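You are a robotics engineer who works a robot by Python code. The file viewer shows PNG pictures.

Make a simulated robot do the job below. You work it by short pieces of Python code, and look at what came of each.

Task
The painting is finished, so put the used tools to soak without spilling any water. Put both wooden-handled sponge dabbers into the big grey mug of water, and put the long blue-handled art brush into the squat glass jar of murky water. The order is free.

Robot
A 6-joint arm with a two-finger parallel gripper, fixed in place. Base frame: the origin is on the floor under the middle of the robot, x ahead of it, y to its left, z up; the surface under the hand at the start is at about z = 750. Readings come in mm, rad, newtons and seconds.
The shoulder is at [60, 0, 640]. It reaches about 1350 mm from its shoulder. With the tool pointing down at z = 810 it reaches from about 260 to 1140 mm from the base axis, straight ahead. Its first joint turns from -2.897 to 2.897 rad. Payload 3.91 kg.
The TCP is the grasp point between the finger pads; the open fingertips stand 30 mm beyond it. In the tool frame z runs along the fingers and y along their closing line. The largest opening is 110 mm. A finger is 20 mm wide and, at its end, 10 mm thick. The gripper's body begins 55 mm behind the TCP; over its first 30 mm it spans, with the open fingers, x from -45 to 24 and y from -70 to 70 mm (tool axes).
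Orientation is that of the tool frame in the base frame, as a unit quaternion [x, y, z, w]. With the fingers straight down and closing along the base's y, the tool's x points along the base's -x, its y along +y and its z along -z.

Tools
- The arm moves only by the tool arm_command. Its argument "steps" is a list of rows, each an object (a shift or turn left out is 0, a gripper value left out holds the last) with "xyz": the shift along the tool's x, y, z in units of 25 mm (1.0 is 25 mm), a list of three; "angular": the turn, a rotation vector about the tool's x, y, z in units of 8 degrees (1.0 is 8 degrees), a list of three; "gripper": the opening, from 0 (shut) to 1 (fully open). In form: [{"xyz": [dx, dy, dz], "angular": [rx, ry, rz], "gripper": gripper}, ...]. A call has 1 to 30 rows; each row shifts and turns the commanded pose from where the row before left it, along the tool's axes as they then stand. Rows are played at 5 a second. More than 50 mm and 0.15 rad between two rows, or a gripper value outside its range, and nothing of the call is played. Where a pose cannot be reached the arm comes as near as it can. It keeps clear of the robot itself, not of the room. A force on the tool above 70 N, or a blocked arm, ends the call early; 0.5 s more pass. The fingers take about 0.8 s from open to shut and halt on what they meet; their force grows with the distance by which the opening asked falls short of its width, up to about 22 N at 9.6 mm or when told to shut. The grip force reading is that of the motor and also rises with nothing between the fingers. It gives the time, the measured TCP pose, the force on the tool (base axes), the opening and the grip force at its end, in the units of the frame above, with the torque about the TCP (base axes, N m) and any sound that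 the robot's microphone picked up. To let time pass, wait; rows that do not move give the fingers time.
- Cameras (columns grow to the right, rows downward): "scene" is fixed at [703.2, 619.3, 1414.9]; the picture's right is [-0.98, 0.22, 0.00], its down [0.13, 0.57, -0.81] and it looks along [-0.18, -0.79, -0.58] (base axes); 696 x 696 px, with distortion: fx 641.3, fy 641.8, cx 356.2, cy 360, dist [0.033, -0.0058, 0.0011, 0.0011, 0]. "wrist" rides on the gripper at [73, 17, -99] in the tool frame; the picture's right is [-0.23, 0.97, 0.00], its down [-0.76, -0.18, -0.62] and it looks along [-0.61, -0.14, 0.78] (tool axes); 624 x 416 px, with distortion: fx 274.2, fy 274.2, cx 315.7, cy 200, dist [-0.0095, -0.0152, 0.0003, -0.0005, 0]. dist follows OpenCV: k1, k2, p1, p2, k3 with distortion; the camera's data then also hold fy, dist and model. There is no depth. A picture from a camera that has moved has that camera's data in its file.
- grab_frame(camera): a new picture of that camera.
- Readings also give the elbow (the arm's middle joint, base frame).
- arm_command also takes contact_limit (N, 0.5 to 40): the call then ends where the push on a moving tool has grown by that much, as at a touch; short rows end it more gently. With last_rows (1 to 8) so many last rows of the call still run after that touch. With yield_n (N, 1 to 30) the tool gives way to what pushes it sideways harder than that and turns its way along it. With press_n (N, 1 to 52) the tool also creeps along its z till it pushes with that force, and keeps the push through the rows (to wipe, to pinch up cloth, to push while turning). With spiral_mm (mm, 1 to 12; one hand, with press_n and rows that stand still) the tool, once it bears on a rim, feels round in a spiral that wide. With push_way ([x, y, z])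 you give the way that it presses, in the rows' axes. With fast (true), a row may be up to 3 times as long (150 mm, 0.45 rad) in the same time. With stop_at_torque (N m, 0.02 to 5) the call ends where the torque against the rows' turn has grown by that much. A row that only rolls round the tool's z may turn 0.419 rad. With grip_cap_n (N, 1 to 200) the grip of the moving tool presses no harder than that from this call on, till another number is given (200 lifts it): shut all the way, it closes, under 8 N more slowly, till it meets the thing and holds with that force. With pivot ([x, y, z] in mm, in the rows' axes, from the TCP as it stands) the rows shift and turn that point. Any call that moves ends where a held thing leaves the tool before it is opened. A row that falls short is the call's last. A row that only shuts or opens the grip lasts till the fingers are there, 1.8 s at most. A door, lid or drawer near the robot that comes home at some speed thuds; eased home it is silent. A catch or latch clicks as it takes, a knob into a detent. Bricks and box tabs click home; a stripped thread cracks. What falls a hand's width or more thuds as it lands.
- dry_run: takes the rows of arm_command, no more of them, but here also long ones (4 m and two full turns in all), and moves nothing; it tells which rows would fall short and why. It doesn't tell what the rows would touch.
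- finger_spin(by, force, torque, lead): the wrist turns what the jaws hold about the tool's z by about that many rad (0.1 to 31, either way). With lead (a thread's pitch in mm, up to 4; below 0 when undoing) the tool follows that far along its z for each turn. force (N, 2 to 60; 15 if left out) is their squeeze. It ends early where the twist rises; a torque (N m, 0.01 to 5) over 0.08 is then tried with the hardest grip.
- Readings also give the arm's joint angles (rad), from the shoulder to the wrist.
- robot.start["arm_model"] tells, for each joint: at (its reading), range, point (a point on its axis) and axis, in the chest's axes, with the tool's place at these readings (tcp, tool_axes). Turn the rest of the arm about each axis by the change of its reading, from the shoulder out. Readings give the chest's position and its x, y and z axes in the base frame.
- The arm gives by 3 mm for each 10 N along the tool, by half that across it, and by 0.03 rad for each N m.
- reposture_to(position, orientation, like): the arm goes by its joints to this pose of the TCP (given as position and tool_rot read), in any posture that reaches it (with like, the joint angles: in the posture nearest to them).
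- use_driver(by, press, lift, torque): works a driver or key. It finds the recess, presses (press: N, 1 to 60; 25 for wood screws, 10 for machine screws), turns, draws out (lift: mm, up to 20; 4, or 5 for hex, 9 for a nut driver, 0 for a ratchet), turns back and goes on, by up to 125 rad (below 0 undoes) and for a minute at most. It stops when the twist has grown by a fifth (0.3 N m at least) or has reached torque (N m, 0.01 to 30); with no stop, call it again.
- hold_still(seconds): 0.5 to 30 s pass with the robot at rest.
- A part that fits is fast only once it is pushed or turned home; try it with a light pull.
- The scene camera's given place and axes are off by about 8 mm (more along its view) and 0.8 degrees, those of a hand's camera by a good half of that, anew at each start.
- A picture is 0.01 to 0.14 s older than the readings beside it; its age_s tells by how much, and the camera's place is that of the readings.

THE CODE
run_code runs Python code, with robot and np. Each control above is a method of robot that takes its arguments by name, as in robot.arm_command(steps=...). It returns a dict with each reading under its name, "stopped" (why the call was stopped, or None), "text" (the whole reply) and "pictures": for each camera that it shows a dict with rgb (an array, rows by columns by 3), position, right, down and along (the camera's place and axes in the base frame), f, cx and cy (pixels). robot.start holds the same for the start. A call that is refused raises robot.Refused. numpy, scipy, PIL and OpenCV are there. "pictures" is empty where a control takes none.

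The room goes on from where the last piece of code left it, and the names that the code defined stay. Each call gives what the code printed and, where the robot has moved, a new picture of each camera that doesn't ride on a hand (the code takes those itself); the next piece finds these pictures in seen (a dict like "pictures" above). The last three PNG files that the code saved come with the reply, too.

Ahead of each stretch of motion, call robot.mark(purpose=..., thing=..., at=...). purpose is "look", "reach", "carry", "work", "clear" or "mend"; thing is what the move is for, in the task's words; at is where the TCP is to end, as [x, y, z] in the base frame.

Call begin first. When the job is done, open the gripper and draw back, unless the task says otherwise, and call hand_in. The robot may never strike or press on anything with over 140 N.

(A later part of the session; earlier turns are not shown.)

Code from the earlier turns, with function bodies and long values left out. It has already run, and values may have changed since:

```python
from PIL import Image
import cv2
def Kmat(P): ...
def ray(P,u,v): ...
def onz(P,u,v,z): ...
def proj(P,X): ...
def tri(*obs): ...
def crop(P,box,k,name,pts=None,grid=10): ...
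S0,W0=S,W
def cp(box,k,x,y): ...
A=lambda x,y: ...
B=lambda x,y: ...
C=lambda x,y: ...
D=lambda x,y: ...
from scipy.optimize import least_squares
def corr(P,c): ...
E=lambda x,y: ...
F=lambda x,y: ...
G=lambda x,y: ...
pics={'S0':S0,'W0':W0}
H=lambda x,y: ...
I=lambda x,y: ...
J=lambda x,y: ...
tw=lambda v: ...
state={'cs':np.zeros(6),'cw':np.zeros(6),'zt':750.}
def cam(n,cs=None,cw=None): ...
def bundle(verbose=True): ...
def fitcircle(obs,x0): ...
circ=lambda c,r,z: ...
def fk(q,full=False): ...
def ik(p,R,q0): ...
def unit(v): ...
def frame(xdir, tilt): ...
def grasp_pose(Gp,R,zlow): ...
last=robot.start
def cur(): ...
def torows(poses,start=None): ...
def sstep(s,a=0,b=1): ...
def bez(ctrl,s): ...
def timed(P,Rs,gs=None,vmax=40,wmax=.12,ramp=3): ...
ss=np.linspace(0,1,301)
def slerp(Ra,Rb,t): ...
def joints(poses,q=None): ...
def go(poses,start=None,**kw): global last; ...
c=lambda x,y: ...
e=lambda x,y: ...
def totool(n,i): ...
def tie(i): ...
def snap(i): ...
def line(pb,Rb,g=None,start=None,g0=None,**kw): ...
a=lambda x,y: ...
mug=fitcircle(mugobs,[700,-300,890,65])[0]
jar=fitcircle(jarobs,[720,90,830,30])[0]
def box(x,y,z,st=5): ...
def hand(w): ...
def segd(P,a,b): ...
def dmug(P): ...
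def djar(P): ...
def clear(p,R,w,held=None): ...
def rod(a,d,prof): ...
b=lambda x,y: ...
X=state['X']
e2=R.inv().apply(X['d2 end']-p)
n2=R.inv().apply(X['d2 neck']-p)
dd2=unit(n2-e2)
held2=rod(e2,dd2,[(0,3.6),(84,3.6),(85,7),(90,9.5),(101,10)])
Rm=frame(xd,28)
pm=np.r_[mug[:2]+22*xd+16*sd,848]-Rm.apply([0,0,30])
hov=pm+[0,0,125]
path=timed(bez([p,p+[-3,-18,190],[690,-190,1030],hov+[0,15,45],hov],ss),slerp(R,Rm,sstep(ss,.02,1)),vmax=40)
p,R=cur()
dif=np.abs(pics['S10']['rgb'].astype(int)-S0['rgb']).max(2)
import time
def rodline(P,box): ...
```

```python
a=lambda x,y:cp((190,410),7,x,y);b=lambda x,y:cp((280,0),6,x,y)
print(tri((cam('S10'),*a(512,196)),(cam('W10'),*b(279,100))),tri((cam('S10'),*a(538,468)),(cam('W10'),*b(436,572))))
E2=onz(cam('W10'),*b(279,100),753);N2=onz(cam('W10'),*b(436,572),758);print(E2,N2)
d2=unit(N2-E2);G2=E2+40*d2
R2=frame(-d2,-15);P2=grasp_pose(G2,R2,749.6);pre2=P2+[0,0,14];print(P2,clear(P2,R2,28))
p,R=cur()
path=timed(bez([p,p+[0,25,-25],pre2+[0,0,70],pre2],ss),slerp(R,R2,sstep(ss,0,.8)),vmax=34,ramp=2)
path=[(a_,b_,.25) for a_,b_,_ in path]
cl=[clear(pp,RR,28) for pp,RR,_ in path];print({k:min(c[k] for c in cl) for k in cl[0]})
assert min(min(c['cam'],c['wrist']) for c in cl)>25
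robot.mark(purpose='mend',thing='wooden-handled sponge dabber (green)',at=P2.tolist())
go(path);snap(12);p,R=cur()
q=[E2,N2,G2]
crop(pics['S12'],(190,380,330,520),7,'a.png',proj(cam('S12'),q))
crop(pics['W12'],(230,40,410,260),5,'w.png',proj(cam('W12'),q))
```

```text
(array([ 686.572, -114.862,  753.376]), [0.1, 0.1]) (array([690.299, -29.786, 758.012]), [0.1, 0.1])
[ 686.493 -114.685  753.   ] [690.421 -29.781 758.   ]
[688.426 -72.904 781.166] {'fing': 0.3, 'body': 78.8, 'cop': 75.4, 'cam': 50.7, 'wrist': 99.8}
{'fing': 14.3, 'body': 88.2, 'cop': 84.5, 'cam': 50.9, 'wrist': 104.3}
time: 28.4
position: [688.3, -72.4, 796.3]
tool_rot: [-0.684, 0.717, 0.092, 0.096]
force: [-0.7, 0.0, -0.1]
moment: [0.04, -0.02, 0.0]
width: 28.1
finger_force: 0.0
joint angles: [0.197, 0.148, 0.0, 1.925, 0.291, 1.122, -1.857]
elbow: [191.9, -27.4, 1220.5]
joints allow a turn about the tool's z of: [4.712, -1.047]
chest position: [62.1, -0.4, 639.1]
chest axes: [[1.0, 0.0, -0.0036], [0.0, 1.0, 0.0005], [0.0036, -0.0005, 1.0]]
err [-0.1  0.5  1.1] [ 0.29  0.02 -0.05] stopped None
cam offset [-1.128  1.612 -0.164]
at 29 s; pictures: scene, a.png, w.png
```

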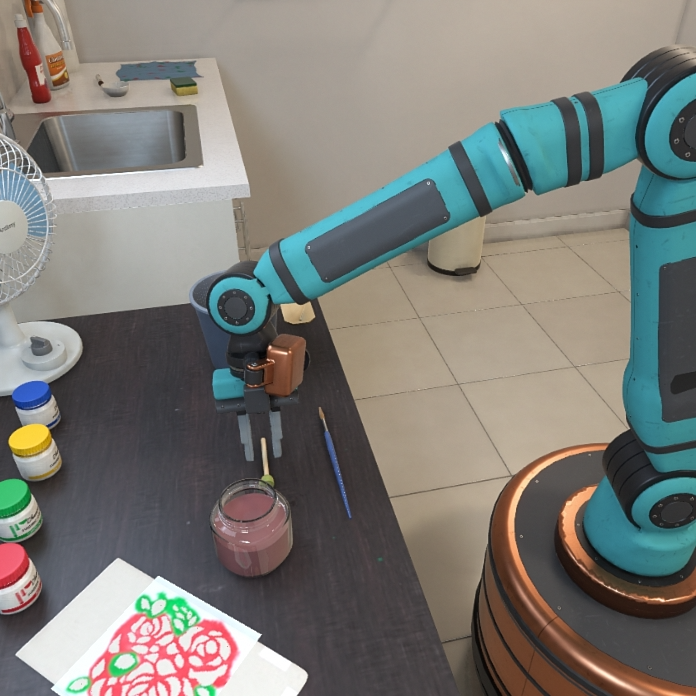

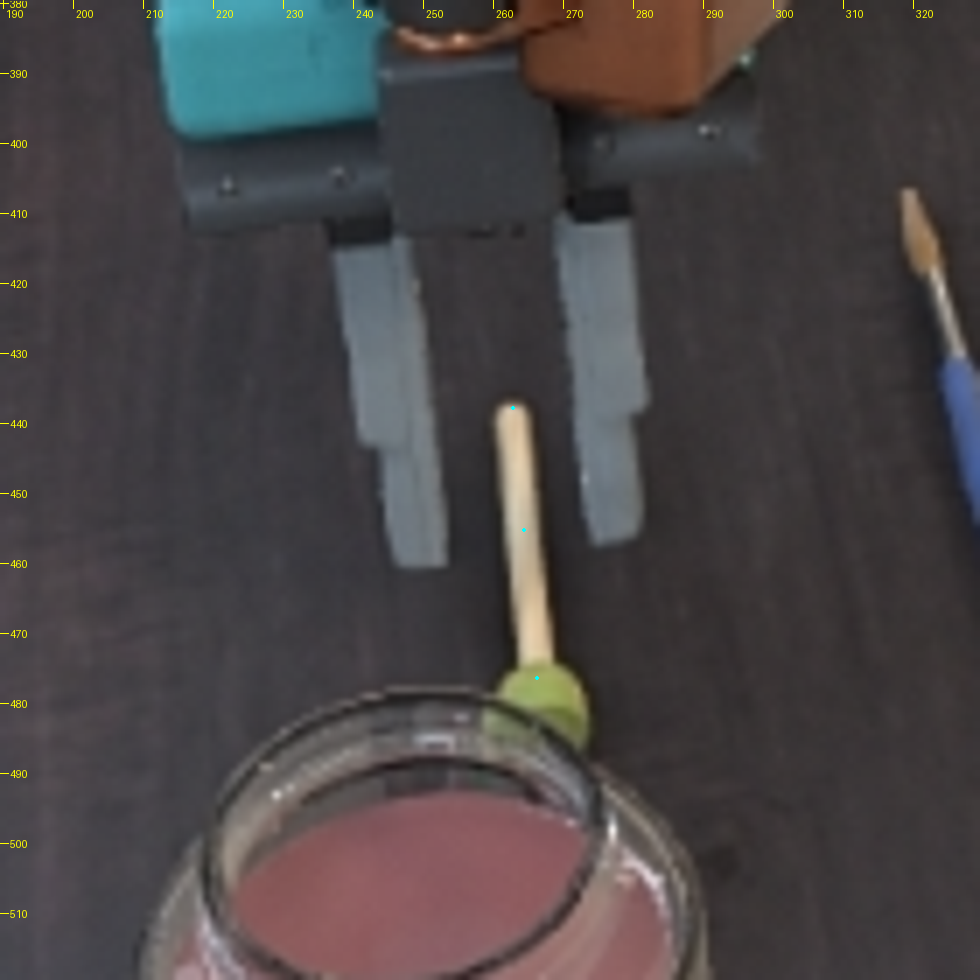

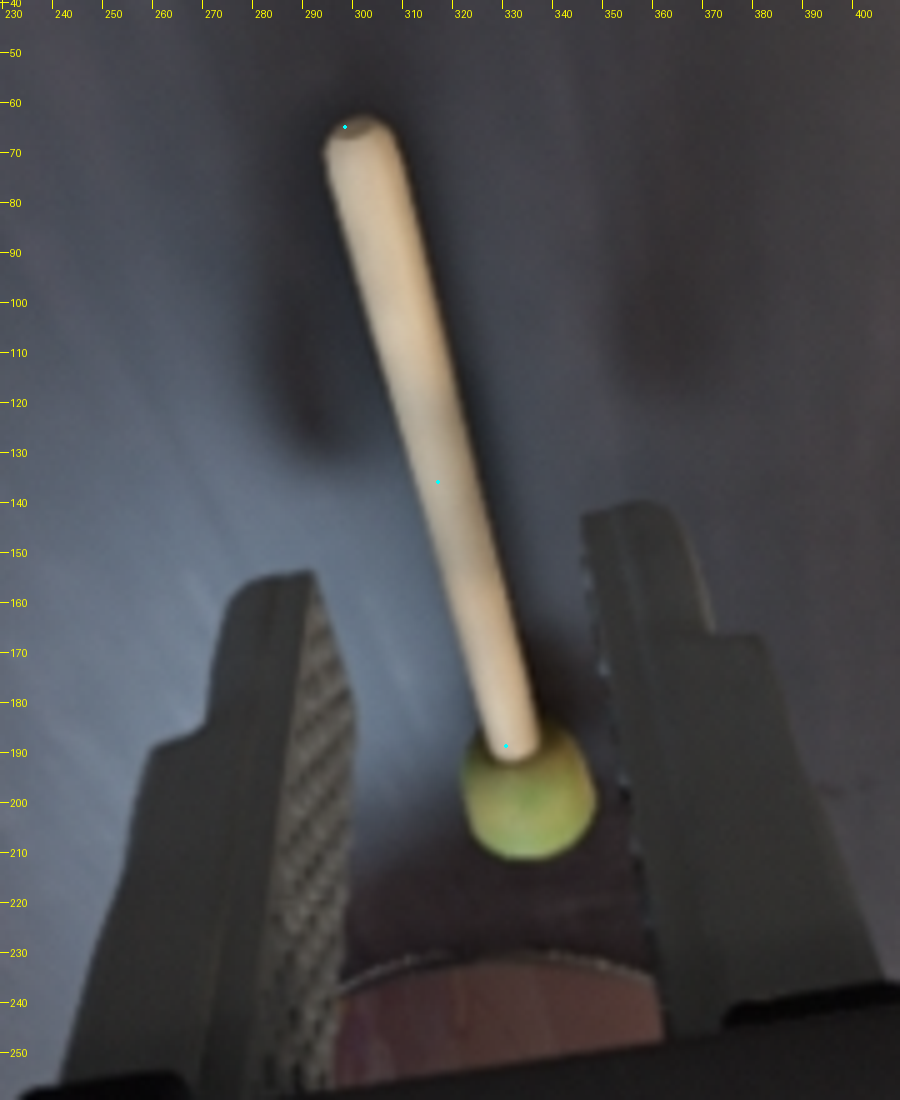

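```python
p,R=cur();tg=P2+[-.8,0,0]
robot.mark(purpose='mend',thing='wooden-handled sponge dabber (green)',at=tg.tolist())
zs=[12,8,4.5,2.2,1,0,-.8,-1.5]
go([(np.r_[tg[:2],tg[2]+z],R,None) for z in zs],contact_limit=2)
```

```text
time: 30.9
position: [687.4, -73.4, 781.7]
tool_rot: [-0.684, 0.717, 0.092, 0.096]
force: [1.5, 0.0, 1.6]
moment: [0.04, -0.05, -0.02]
width: 28.0
finger_force: 0.1
joint angles: [0.201, 0.157, 0.0, 1.943, 0.295, 1.1, -1.868]
elbow: [195.5, -27.4, 1220.7]
joints allow a turn about the tool's z of: [4.887, -1.047]
chest position: [62.1, -0.4, 639.1]
chest axes: [[1.0, 0.0, -0.0036], [0.0, 1.0, 0.0005], [0.0036, -0.0005, 1.0]]
stopped in row 7: the force on the tool changed by as much as was asked; the commanded pose now lies on the row's line, as far along as the tool got
err [-0.2 -0.5  2. ] [0. 0. 0.] stopped stopped in row 7: the force on the tool changed by as much as was asked; the commanded pose now lies on the row's line, as far along as the tool got
at 31 s; pictures: scene
```

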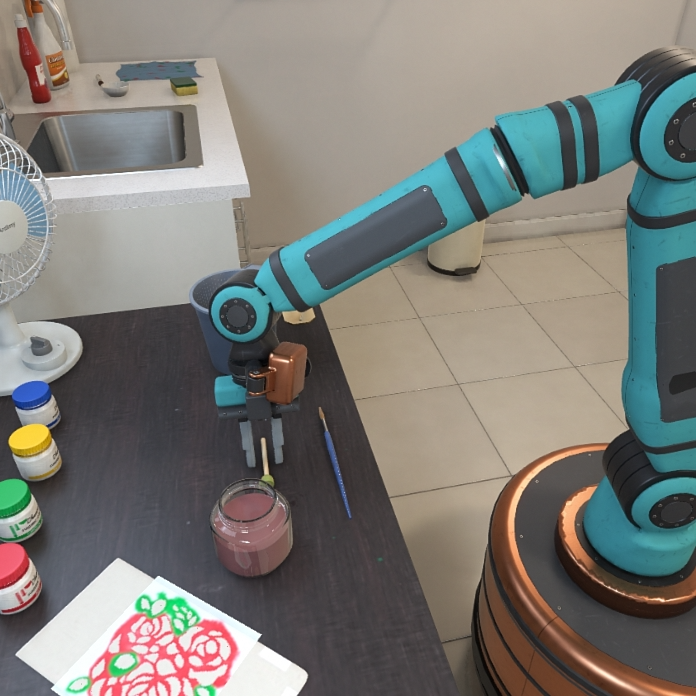

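```python
p,R=cur()
go([(p,R,0)],grip_cap_n=12);snap(13)
p,R=cur()
print(R.inv().apply(E2-p),R.inv().apply(N2-p))
crop(pics['W13'],(230,40,410,260),5,'w.png',proj(cam('W13'),[E2,N2]))
crop(pics['S13'],(220,400,310,500),8,'a.png',proj(cam('S13'),[E2,N2]))
```

```text
time: 32.5
position: [687.0, -73.1, 781.7]
tool_rot: [-0.684, 0.717, 0.092, 0.095]
force: [0.5, -0.9, 0.2]
mean force: [0.37, -0.26, 1.03]
moment: [-0.02, 0.03, 0.01]
width: 5.2
finger_force: 20.9
joint angles: [0.201, 0.157, 0.0, 1.943, 0.295, 1.101, -1.868]
elbow: [195.5, -27.4, 1220.7]
joints allow a turn about the tool's z of: [4.887, -1.047]
chest position: [62.1, -0.4, 639.1]
chest axes: [[1.0, 0.0, -0.0035], [0.0, 1.0, 0.0005], [0.0035, -0.0005, 1.0]]
err [-0.4  0.3  0. ] [-0.08  0.08  0.01] stopped None
cam offset [-0.255 -0.188  1.174]
[47.634 -1.497 16.793] [-35.697  -1.436  34.257]
at 33 s; pictures: scene, w.png, a.png
```

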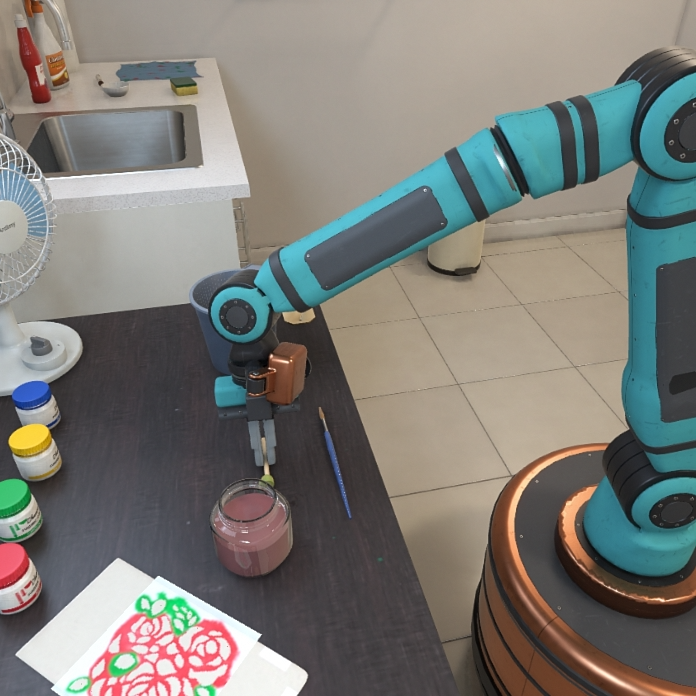

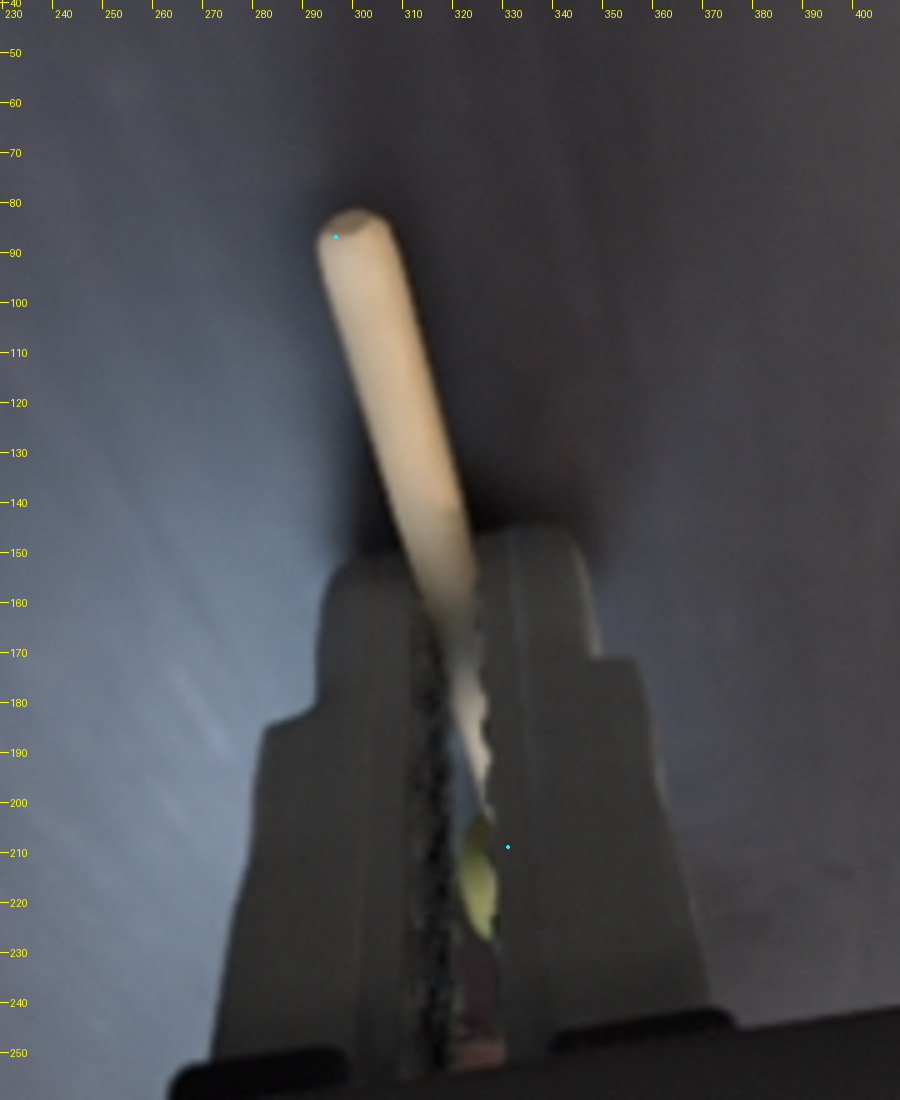

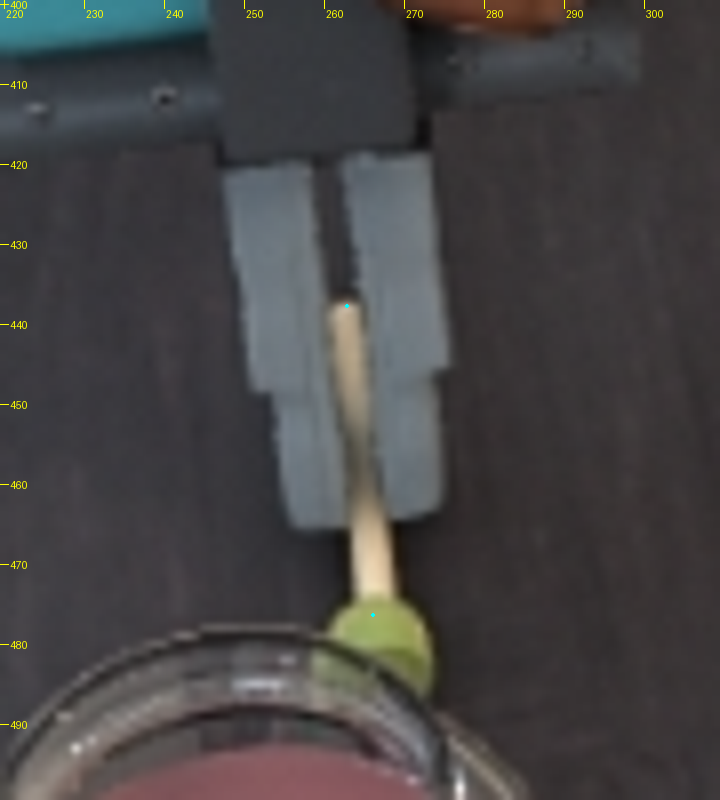

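```python
p,R=cur()
e2=R.inv().apply(E2-p);n2=R.inv().apply(N2-p);e2[1]=n2[1]=0
dd2=unit(n2-e2);held2=rod(e2,dd2,[(0,3.6),(84,3.6),(85,7),(90,9.5),(101,10)])
xd=unit([.3,-1]);sd=np.array([xd[1],-xd[0]])
for beta in(30,36,42):
  for off in(0,8):
    for z in (852,858,864):
      Rm=frame(xd,beta);pm=np.r_[mug[:2]+off*xd+16*sd,z]-Rm.apply([0,0,30])
      print(beta,off,z,pm.round(),clear(pm,Rm,22,held2))
Rm=frame(xd,33);pm=np.r_[mug[:2]+4*xd+16*sd,853]-Rm.apply([0,0,30])
robot.mark(purpose='carry',thing='wooden-handled sponge dabber (green)',at=pm.tolist())
go([(p+[0,0,z],R,None) for z in(3,9,17,25)]);snap(14)
for n in('W13','W14'):print(rodline(pics[n],(280,60,340,140)))
crop(pics['W14'],(230,40,410,260),5,'w.png')
```

```text
30 0 852 [ 677. -322.  878.] {'fing': 12.2, 'body': 16.1, 'cop': 43.8, 'cam': 99.0, 'wrist': 111.2, 'held': 8.8, 'low': 63.1}
30 0 858 [ 677. -322.  884.] {'fing': 14.3, 'body': 21.4, 'cop': 48.8, 'cam': 105.0, 'wrist': 116.3, 'held': 9.6, 'low': 69.1}
30 0 864 [ 677. -322.  890.] {'fing': 16.2, 'body': 27.0, 'cop': 54.0, 'cam': 110.9, 'wrist': 121.5, 'held': 10.4, 'low': 75.1}
30 8 852 [ 679. -330.  878.] {'fing': 16.7, 'body': 13.5, 'cop': 39.9, 'cam': 99.0, 'wrist': 107.1, 'held': 15.7, 'low': 63.1}
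30 8 858 [ 679. -330.  884.] {'fing': 18.6, 'body': 19.4, 'cop': 44.9, 'cam': 105.0, 'wrist': 112.4, 'held': 16.5, 'low': 69.1}
30 8 864 [ 679. -330.  890.] {'fing': 20.2, 'body': 25.4, 'cop': 50.0, 'cam': 111.0, 'wrist': 117.7, 'held': 17.3, 'low': 75.1}
36 0 852 [ 676. -320.  876.] {'fing': 8.0, 'body': 11.9, 'cop': 39.8, 'cam': 97.5, 'wrist': 106.8, 'held': 10.8, 'low': 59.8}
36 0 858 [ 676. -320.  882.] {'fing': 10.6, 'body': 16.7, 'cop': 44.6, 'cam': 103.5, 'wrist': 111.7, 'held': 11.6, 'low': 65.8}
36 0 864 [ 676. -320.  888.] {'fing': 13.1, 'body': 21.5, 'cop': 49.3, 'cam': 109.4, 'wrist': 116.6, 'held': 12.4, 'low': 71.8}
36 8 852 [ 679. -327.  876.] {'fing': 12.5, 'body': 7.1, 'cop': 35.3, 'cam': 97.7, 'wrist': 102.2, 'held': 17.7, 'low': 59.8}
36 8 858 [ 679. -327.  882.] {'fing': 15.2, 'body': 12.2, 'cop': 39.9, 'cam': 103.7, 'wrist': 107.0, 'held': 18.5, 'low': 65.8}
36 8 864 [ 679. -327.  888.] {'fing': 17.6, 'body': 17.7, 'cop': 44.8, 'cam': 109.6, 'wrist': 111.8, 'held': 19.3, 'low': 71.8}
42 0 852 [ 676. -317.  874.] {'fing': 2.9, 'body': 8.2, 'cop': 36.5, 'cam': 94.4, 'wrist': 103.2, 'held': 13.2, 'low': 56.9}
42 0 858 [ 676. -317.  880.] {'fing': 6.1, 'body': 12.7, 'cop': 41.1, 'cam': 100.4, 'wrist': 107.8, 'held': 14.0, 'low': 62.9}
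42 0 864 [ 676. -317.  886.] {'fing': 9.3, 'body': 17.2, 'cop': 45.3, 'cam': 106.4, 'wrist': 112.2, 'held': 14.8, 'low': 68.9}
42 8 852 [ 678. -325.  874.] {'fing': 5.8, 'body': 3.1, 'cop': 31.4, 'cam': 94.6, 'wrist': 98.0, 'held': 20.0, 'low': 56.9}
42 8 858 [ 678. -325.  880.] {'fing': 10.8, 'body': 7.3, 'cop': 35.7, 'cam': 100.6, 'wrist': 102.3, 'held': 20.8, 'low': 62.9}
42 8 864 [ 678. -325.  886.] {'fing': 14.0, 'body': 11.8, 'cop': 40.1, 'cam': 106.6, 'wrist': 106.9, 'held': 21.6, 'low': 68.9}
time: 34.9
position: [685.6, -72.5, 806.1]
tool_rot: [-0.685, 0.717, 0.091, 0.092]
force: [0.5, -0.9, -0.3]
moment: [0.0, -0.01, 0.03]
width: 5.5
finger_force: 11.9
joint angles: [0.197, 0.14, 0.0, 1.915, 0.281, 1.143, -1.845]
elbow: [184.6, -23.6, 1221.5]
joints allow a turn about the tool's z of: [4.712, -1.047]
chest position: [62.0, -0.4, 639.1]
chest axes: [[1.0, 0.0, -0.0035], [0.0, 1.0, 0.0005], [0.0035, -0.0005, 1.0]]
err [-1.4  0.6 -0.6] [-0.33  0.16  0.1 ] stopped None
cam offset [-0.537  0.61   1.37 ]
(array([299.891,  86.175]), array([315.374, 140.323]))
(array([299.899,  85.878]), array([315.559, 140.278]))
at 36 s; pictures: scene, w.png
```

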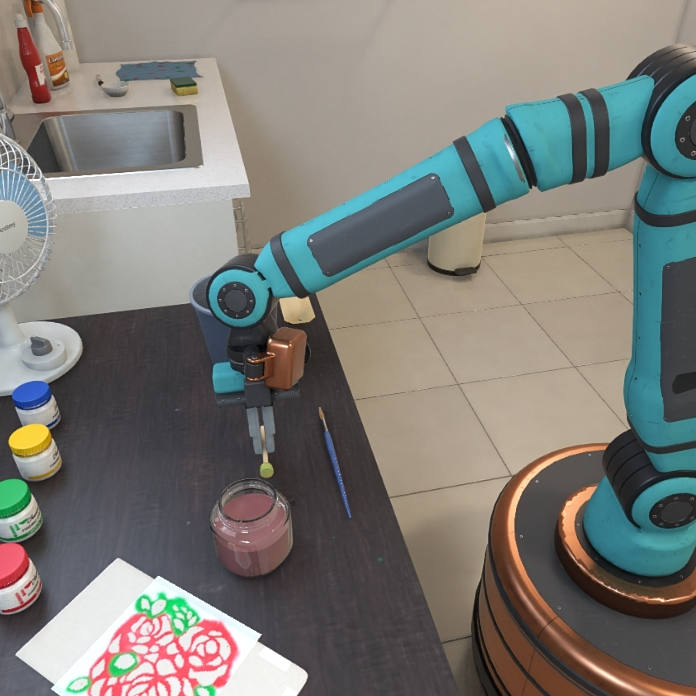

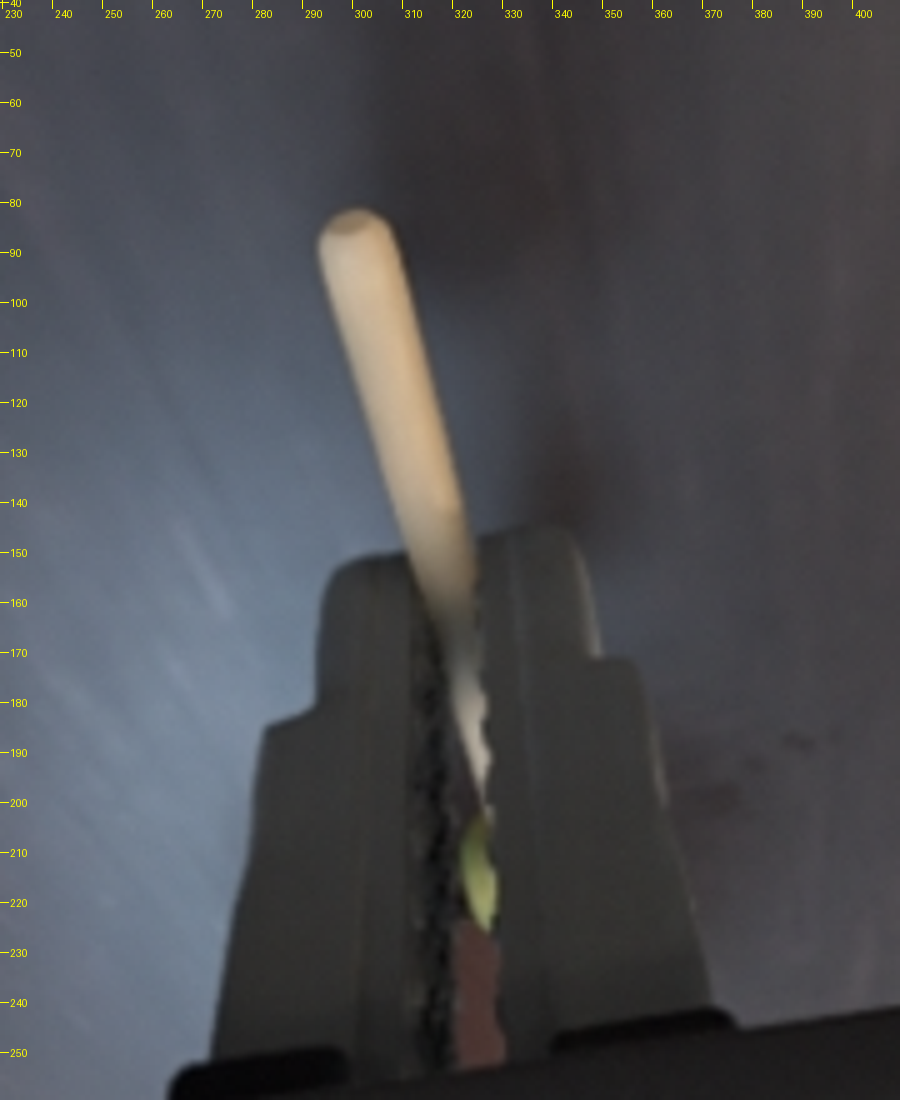

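```python
Rm=frame(xd,29);pm=np.r_[mug[:2]+11*xd+16*sd,850]-Rm.apply([0,0,30]);hov=pm+[0,0,100];print(clear(pm,Rm,22,held2))
p,R=cur()
path=timed(bez([p,p+[0,-5,150],[686,-170,1005],hov+[0,25,35],hov],ss),slerp(R,Rm,sstep(ss,0,.95)),vmax=34)
cl=[clear(pp,RR,7,held2) for pp,RR,_ in path];mn={k:min(c[k] for c in cl) for k in cl[0]};print(len(path),mn)
assert min(mn.values())>22
robot.mark(purpose='carry',thing='wooden-handled sponge dabber (green)',at=pm.tolist())
go(path);snap(15);p,R=cur()
crop(pics['S15'],(130,100,340,390),4,'a.png',proj(cam('S15'),p+R.apply([e2,n2,e2+101*dd2])))
crop(pics['W15'],(130,30,460,300),4,'w.png',proj(cam('W15'),circ(mug,mug[3],mug[2])),grid=20)
```

```text
{'fing': 18.3, 'body': 12.8, 'cop': 37.5, 'cam': 97.0, 'wrist': 104.9, 'held': 15.7, 'low': 61.7}
14 {'fing': 34.6, 'body': 98.4, 'cop': 100.1, 'cam': 56.2, 'wrist': 113.8, 'held': 41.4, 'low': 33.0}
time: 39.3
position: [680.7, -333.7, 974.9]
tool_rot: [0.776, -0.579, 0.2, 0.148]
force: [0.0, 0.1, 0.9]
moment: [-0.04, -0.03, -0.02]
width: 5.5
finger_force: 11.9
joint angles: [0.386, 0.077, 0.0, 1.705, -0.442, 1.07, -2.086]
elbow: [142.3, -35.4, 1227.2]
joints allow a turn about the tool's z of: [5.061, -0.873]
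chest position: [61.9, -0.7, 639.1]
chest axes: [[1.0, 0.0, -0.0033], [0.0, 1.0, 0.001], [0.0033, -0.001, 1.0]]
err [ 0.2 -0.5 -1.3] [ 0.2  -0.05 -0.13] stopped None
cam offset [-1.612 -1.932  1.304]
at 40 s; pictures: scene, a.png, w.png
```

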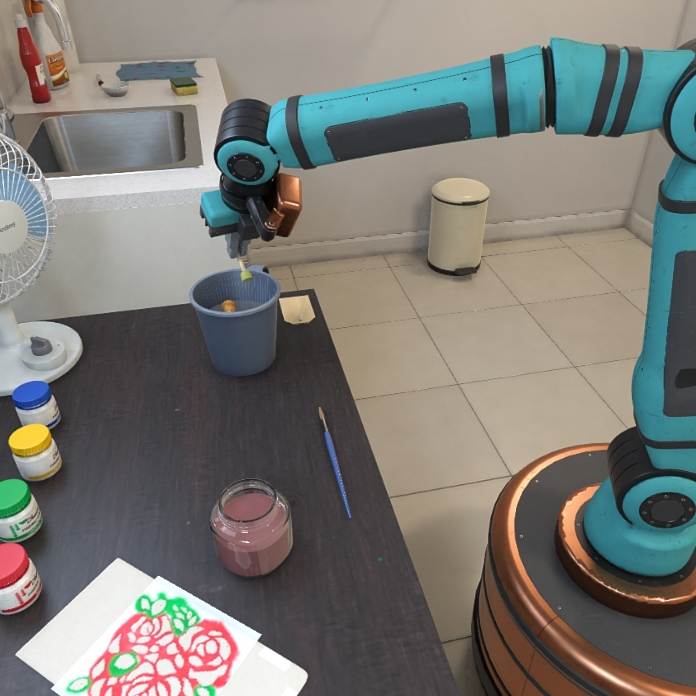

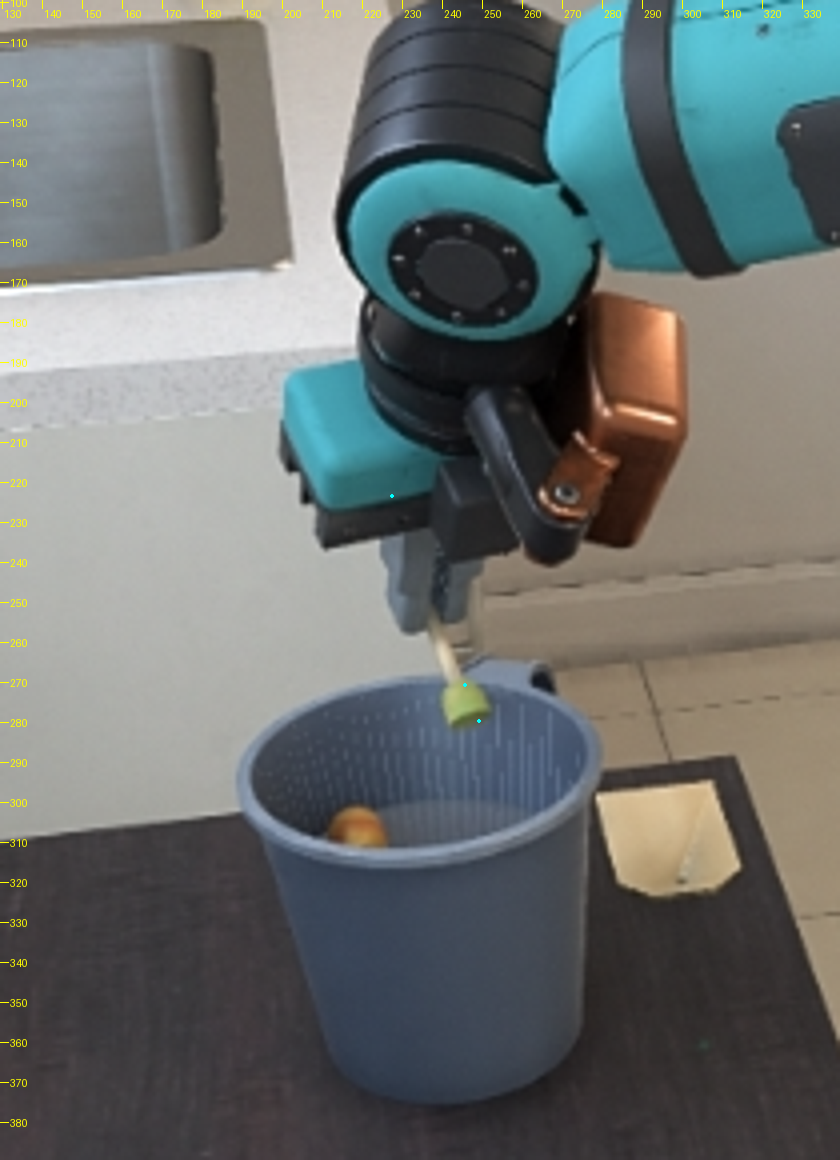

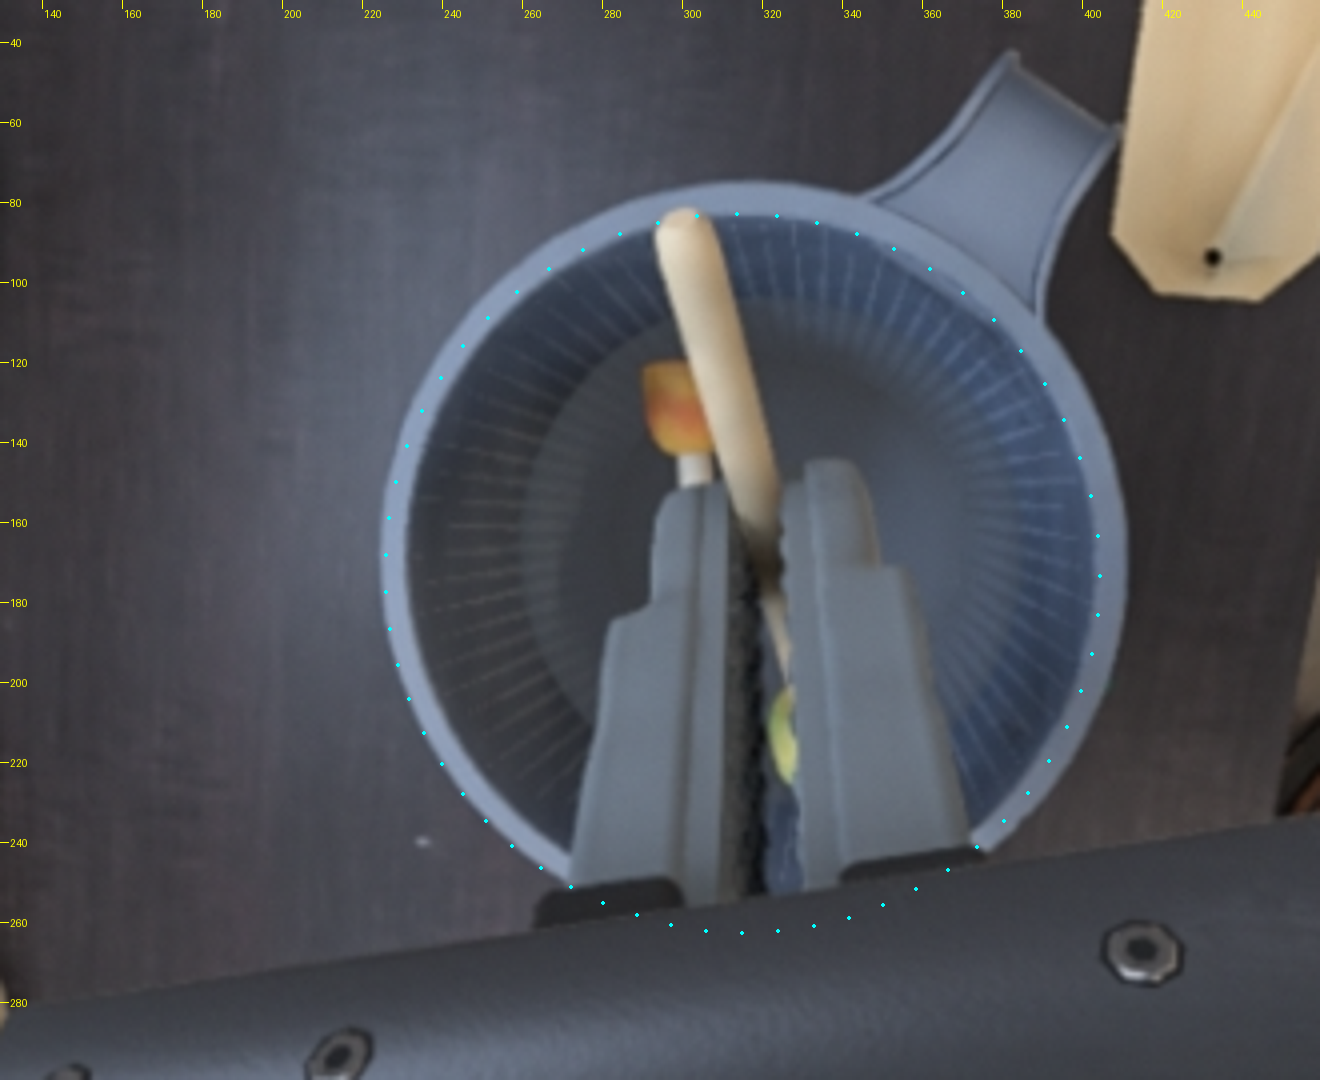

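```python
b=lambda x,y:cp((130,30),4,x,y)
ob=[b(*t) for t in[(393,550),(440,370),(580,240),(760,198),(950,255),(1075,390),(1112,560),(1065,735),(990,828),(450,745),(550,850)]]
Q=np.array([onz(cam('W15'),*uv,mug[2])[:2] for uv in ob]);o=least_squares(lambda x:np.linalg.norm(Q-x[:2],axis=1)-x[2],[*mug[:2],70]).x;print(o,mug)
mug[:2]=.3*mug[:2]+.7*o[:2]
pm=np.r_[mug[:2]+11*xd+15*sd,850]-Rm.apply([0,0,30]);print(clear(pm,Rm,22,held2))
robot.mark(purpose='carry',thing='wooden-handled sponge dabber (green)',at=pm.tolist())
go(line(pm,Rm,vmax=16,ramp=2));snap(16)
crop(pics['S16'],(130,160,340,390),4,'a.png')
```

```text
[ 695.095 -335.727   71.194] [ 696.827 -331.961  887.256   71.299]
{'fing': 19.1, 'body': 12.8, 'cop': 37.3, 'cam': 97.2, 'wrist': 104.9, 'held': 16.0, 'low': 61.7}
time: 42.5
position: [681.5, -335.8, 877.7]
tool_rot: [0.776, -0.579, 0.2, 0.148]
force: [0.1, 0.6, -0.2]
moment: [-0.04, -0.03, 0.0]
width: 5.5
finger_force: 11.1
joint angles: [0.386, 0.112, 0.0, 1.847, -0.494, 0.911, -1.991]
elbow: [163.8, -43.1, 1226.0]
joints allow a turn about the tool's z of: [4.887, -0.873]
chest position: [61.9, -0.8, 639.1]
chest axes: [[1.0, 0.0, -0.0033], [0.0, 1.0, 0.001], [0.0033, -0.001, 1.0]]
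err [ 1.3 -0.3  1.5] [ 0.2  -0.05 -0.13] stopped None
cam offset [-1.912 -1.632 -0.096]
at 43 s; pictures: scene, w.png, a.png
```

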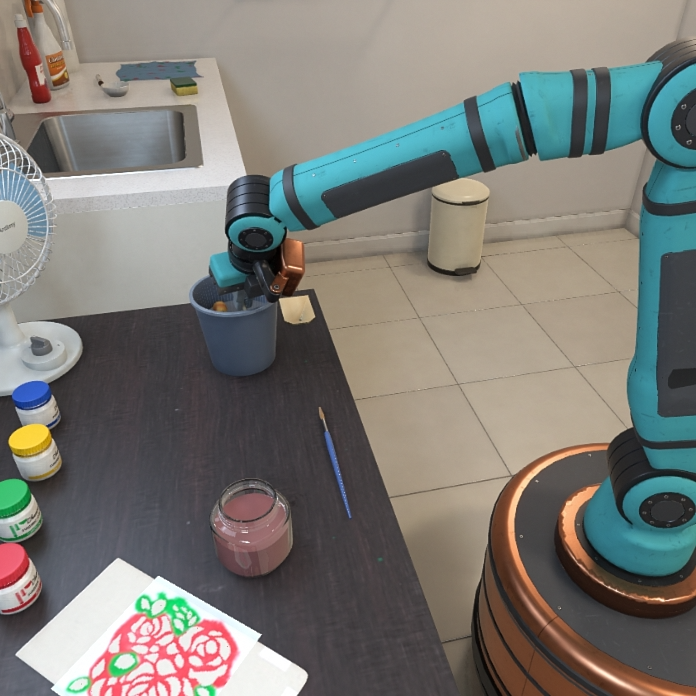

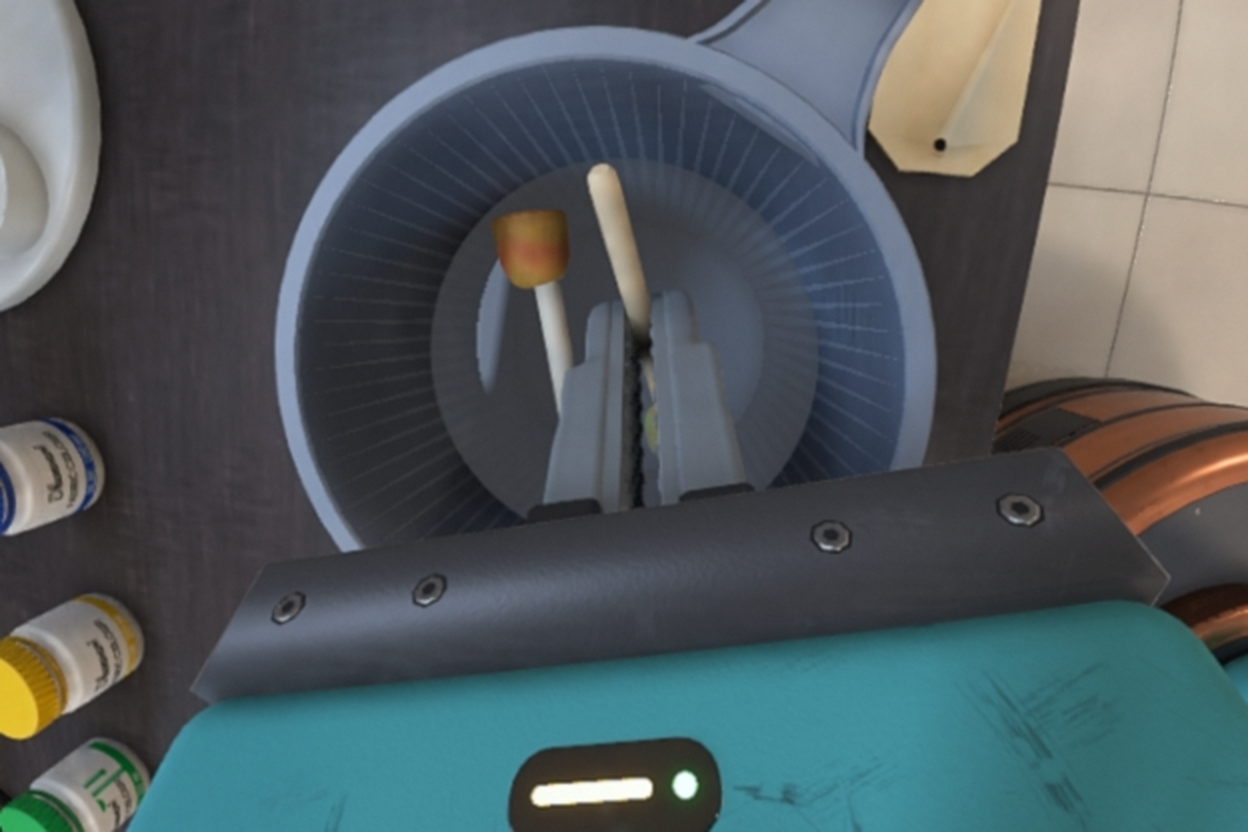

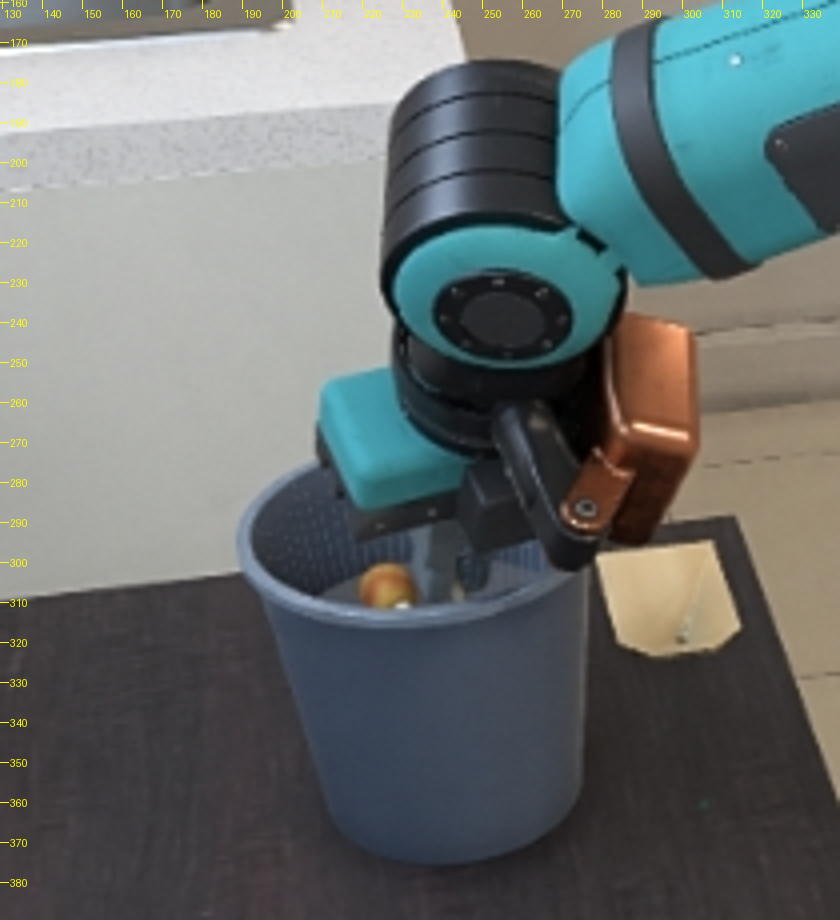

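```python
p,R=cur();up=p+[0,0,85]
robot.mark(purpose='clear',thing='wooden-handled sponge dabber (green)',at=up.tolist())
path=[(p,R,.24),(p,R,.24)]+[(a_,b_,.24) for a_,b_,_ in line(up,R,vmax=28,ramp=2)]
go(path);snap(17)
```

```text
time: 45.7
position: [679.2, -334.3, 961.6]
tool_rot: [0.776, -0.579, 0.2, 0.152]
force: [0.6, 0.3, -0.2]
moment: [0.02, 0.0, 0.01]
width: 26.5
finger_force: 0.2
joint angles: [0.386, 0.077, 0.0, 1.731, -0.456, 1.045, -2.07]
elbow: [144.0, -36.0, 1227.2]
joints allow a turn about the tool's z of: [5.061, -0.873]
chest position: [61.8, -0.7, 639.1]
chest axes: [[1.0, 0.0, -0.0031], [0.0, 1.0, 0.0009], [0.0031, -0.0009, 1.0]]
err [-2.3  1.5 -1.1] [-0.36  0.27 -0.09] stopped None
cam offset [-1.845 -2.208  1.425]
at 46 s; pictures: scene, w.png
```

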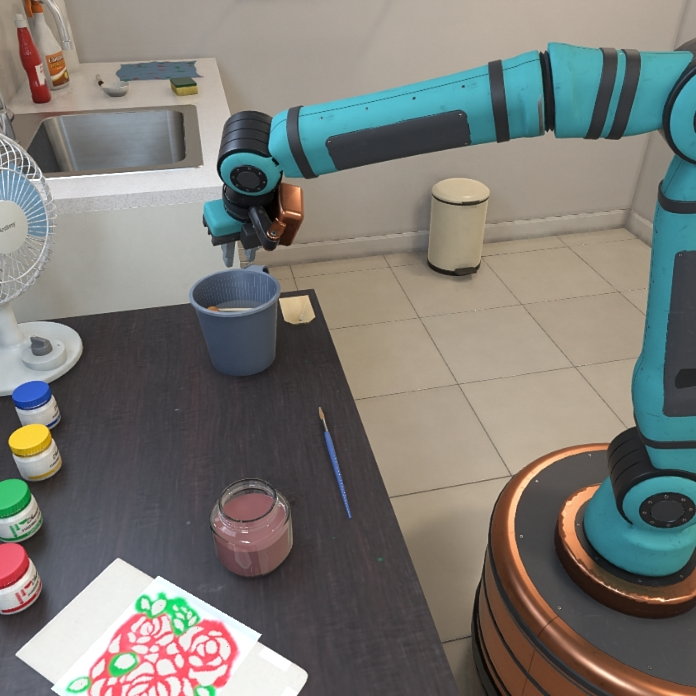

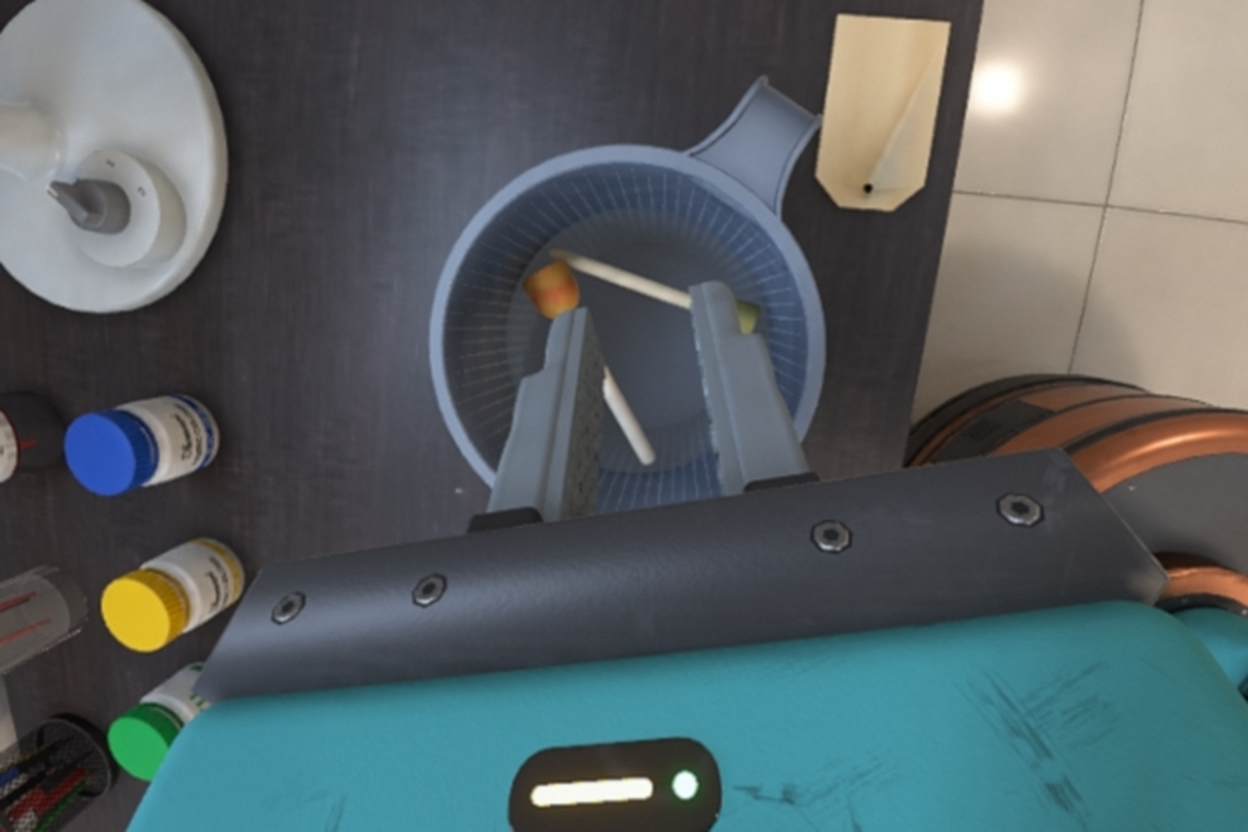

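```python
X=state['X'];BT=np.array([X['brush tip'][0],X['brush tip'][1],757.]);BE=X['brush end'].copy();print(BT,BE,X['ferrule/blue'])
d3=unit(BT-BE);G3=BT-136*d3
R3=frame(d3,10);P3=grasp_pose(G3,R3,749.8);pre3=P3+[0,0,22];print(G3,P3,clear(P3,R3,28))
prof=[(0,.7),(18,4),(30,2.6),(60,3.5),(66,4.5),(95,5.8),(140,4.8),(226,2)]
t3=R3.inv().apply(BT-P3);dd3=R3.inv().apply(-d3);held3=rod(t3,dd3,prof)
Rj=frame([0,-1],-56.5);pj=np.r_[jar[:2]+[0,-13],757]-Rj.apply(t3);print(pj,np.degrees(np.arccos(Rj.apply(dd3)[2])),clear(pj,Rj,28,held3))
q=ik(P3,R3,last['joint angles']);print(q,ik(pj,Rj,q),ik(pj+[0,30,100],Rj,q))
p,R=cur()
path=timed(bez([p,p+[-35,120,15],pre3+[0,0,160],pre3],ss),slerp(R,R3,sstep(ss,0,.85)),vmax=40)
path=[(a_,b_,.27) for a_,b_,_ in path]
cl=[clear(pp,RR,30) for pp,RR,_ in path];mn={k:min(c[k] for c in cl) for k in cl[0]};print(len(path),mn)
assert min(mn.values())>20
robot.mark(purpose='reach',thing='long blue-handled art brush',at=P3.tolist())
go(path);snap(18)
q=[BT,BE,G3,X['ferrule/blue'],BT-100*d3]
crop(pics['W18'],(200,0,440,270),4,'w.png',proj(cam('W18'),q))
```

```text
[ 591.337 -163.732  757.   ] [591.159  62.656 751.483] [ 591.251 -102.066  758.211]
[591.23  -27.772 753.687] [591.234 -32.411 781.081] {'fing': 0.5, 'body': 49.0, 'cop': 84.8, 'cam': 131.5, 'wrist': 97.2}
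[717.318  94.451 887.031] 24.89601437664171 {'fing': 25.9, 'body': 61.0, 'cop': 103.3, 'cam': 75.4, 'wrist': 136.9, 'held': 1.3, 'low': 7.4}
[-0.005 -0.006  0.     2.133 -0.205  1.025 -1.459] [ 0.117  0.188  0.     1.866  0.998  1.4   -2.038] [ 0.072  0.132  0.     1.745  0.991  1.461 -1.866]
13 {'fing': 22.5, 'body': 59.4, 'cop': 95.5, 'cam': 153.5, 'wrist': 116.6}
time: 50.2
position: [591.3, -33.0, 802.0]
tool_rot: [0.707, -0.702, 0.064, 0.059]
force: [0.0, 0.2, 0.3]
moment: [0.01, 0.0, 0.01]
width: 29.7
finger_force: 0.0
joint angles: [-0.003, -0.031, 0.0, 2.114, -0.201, 1.058, -1.475]
elbow: [89.2, -1.2, 1233.6]
joints allow a turn about the tool's z of: [4.363, -1.396]
chest position: [61.6, -0.1, 639.1]
chest axes: [[1.0, 0.0, -0.0027], [0.0, 1.0, 0.0], [0.0027, 0.0, 1.0]]
err [ 0.1 -0.6 -1.1] [ 0.02 -0.37  0.39] stopped None
cam offset [-2.112  0.073  2.359]
at 50 s; pictures: scene, w.png
```

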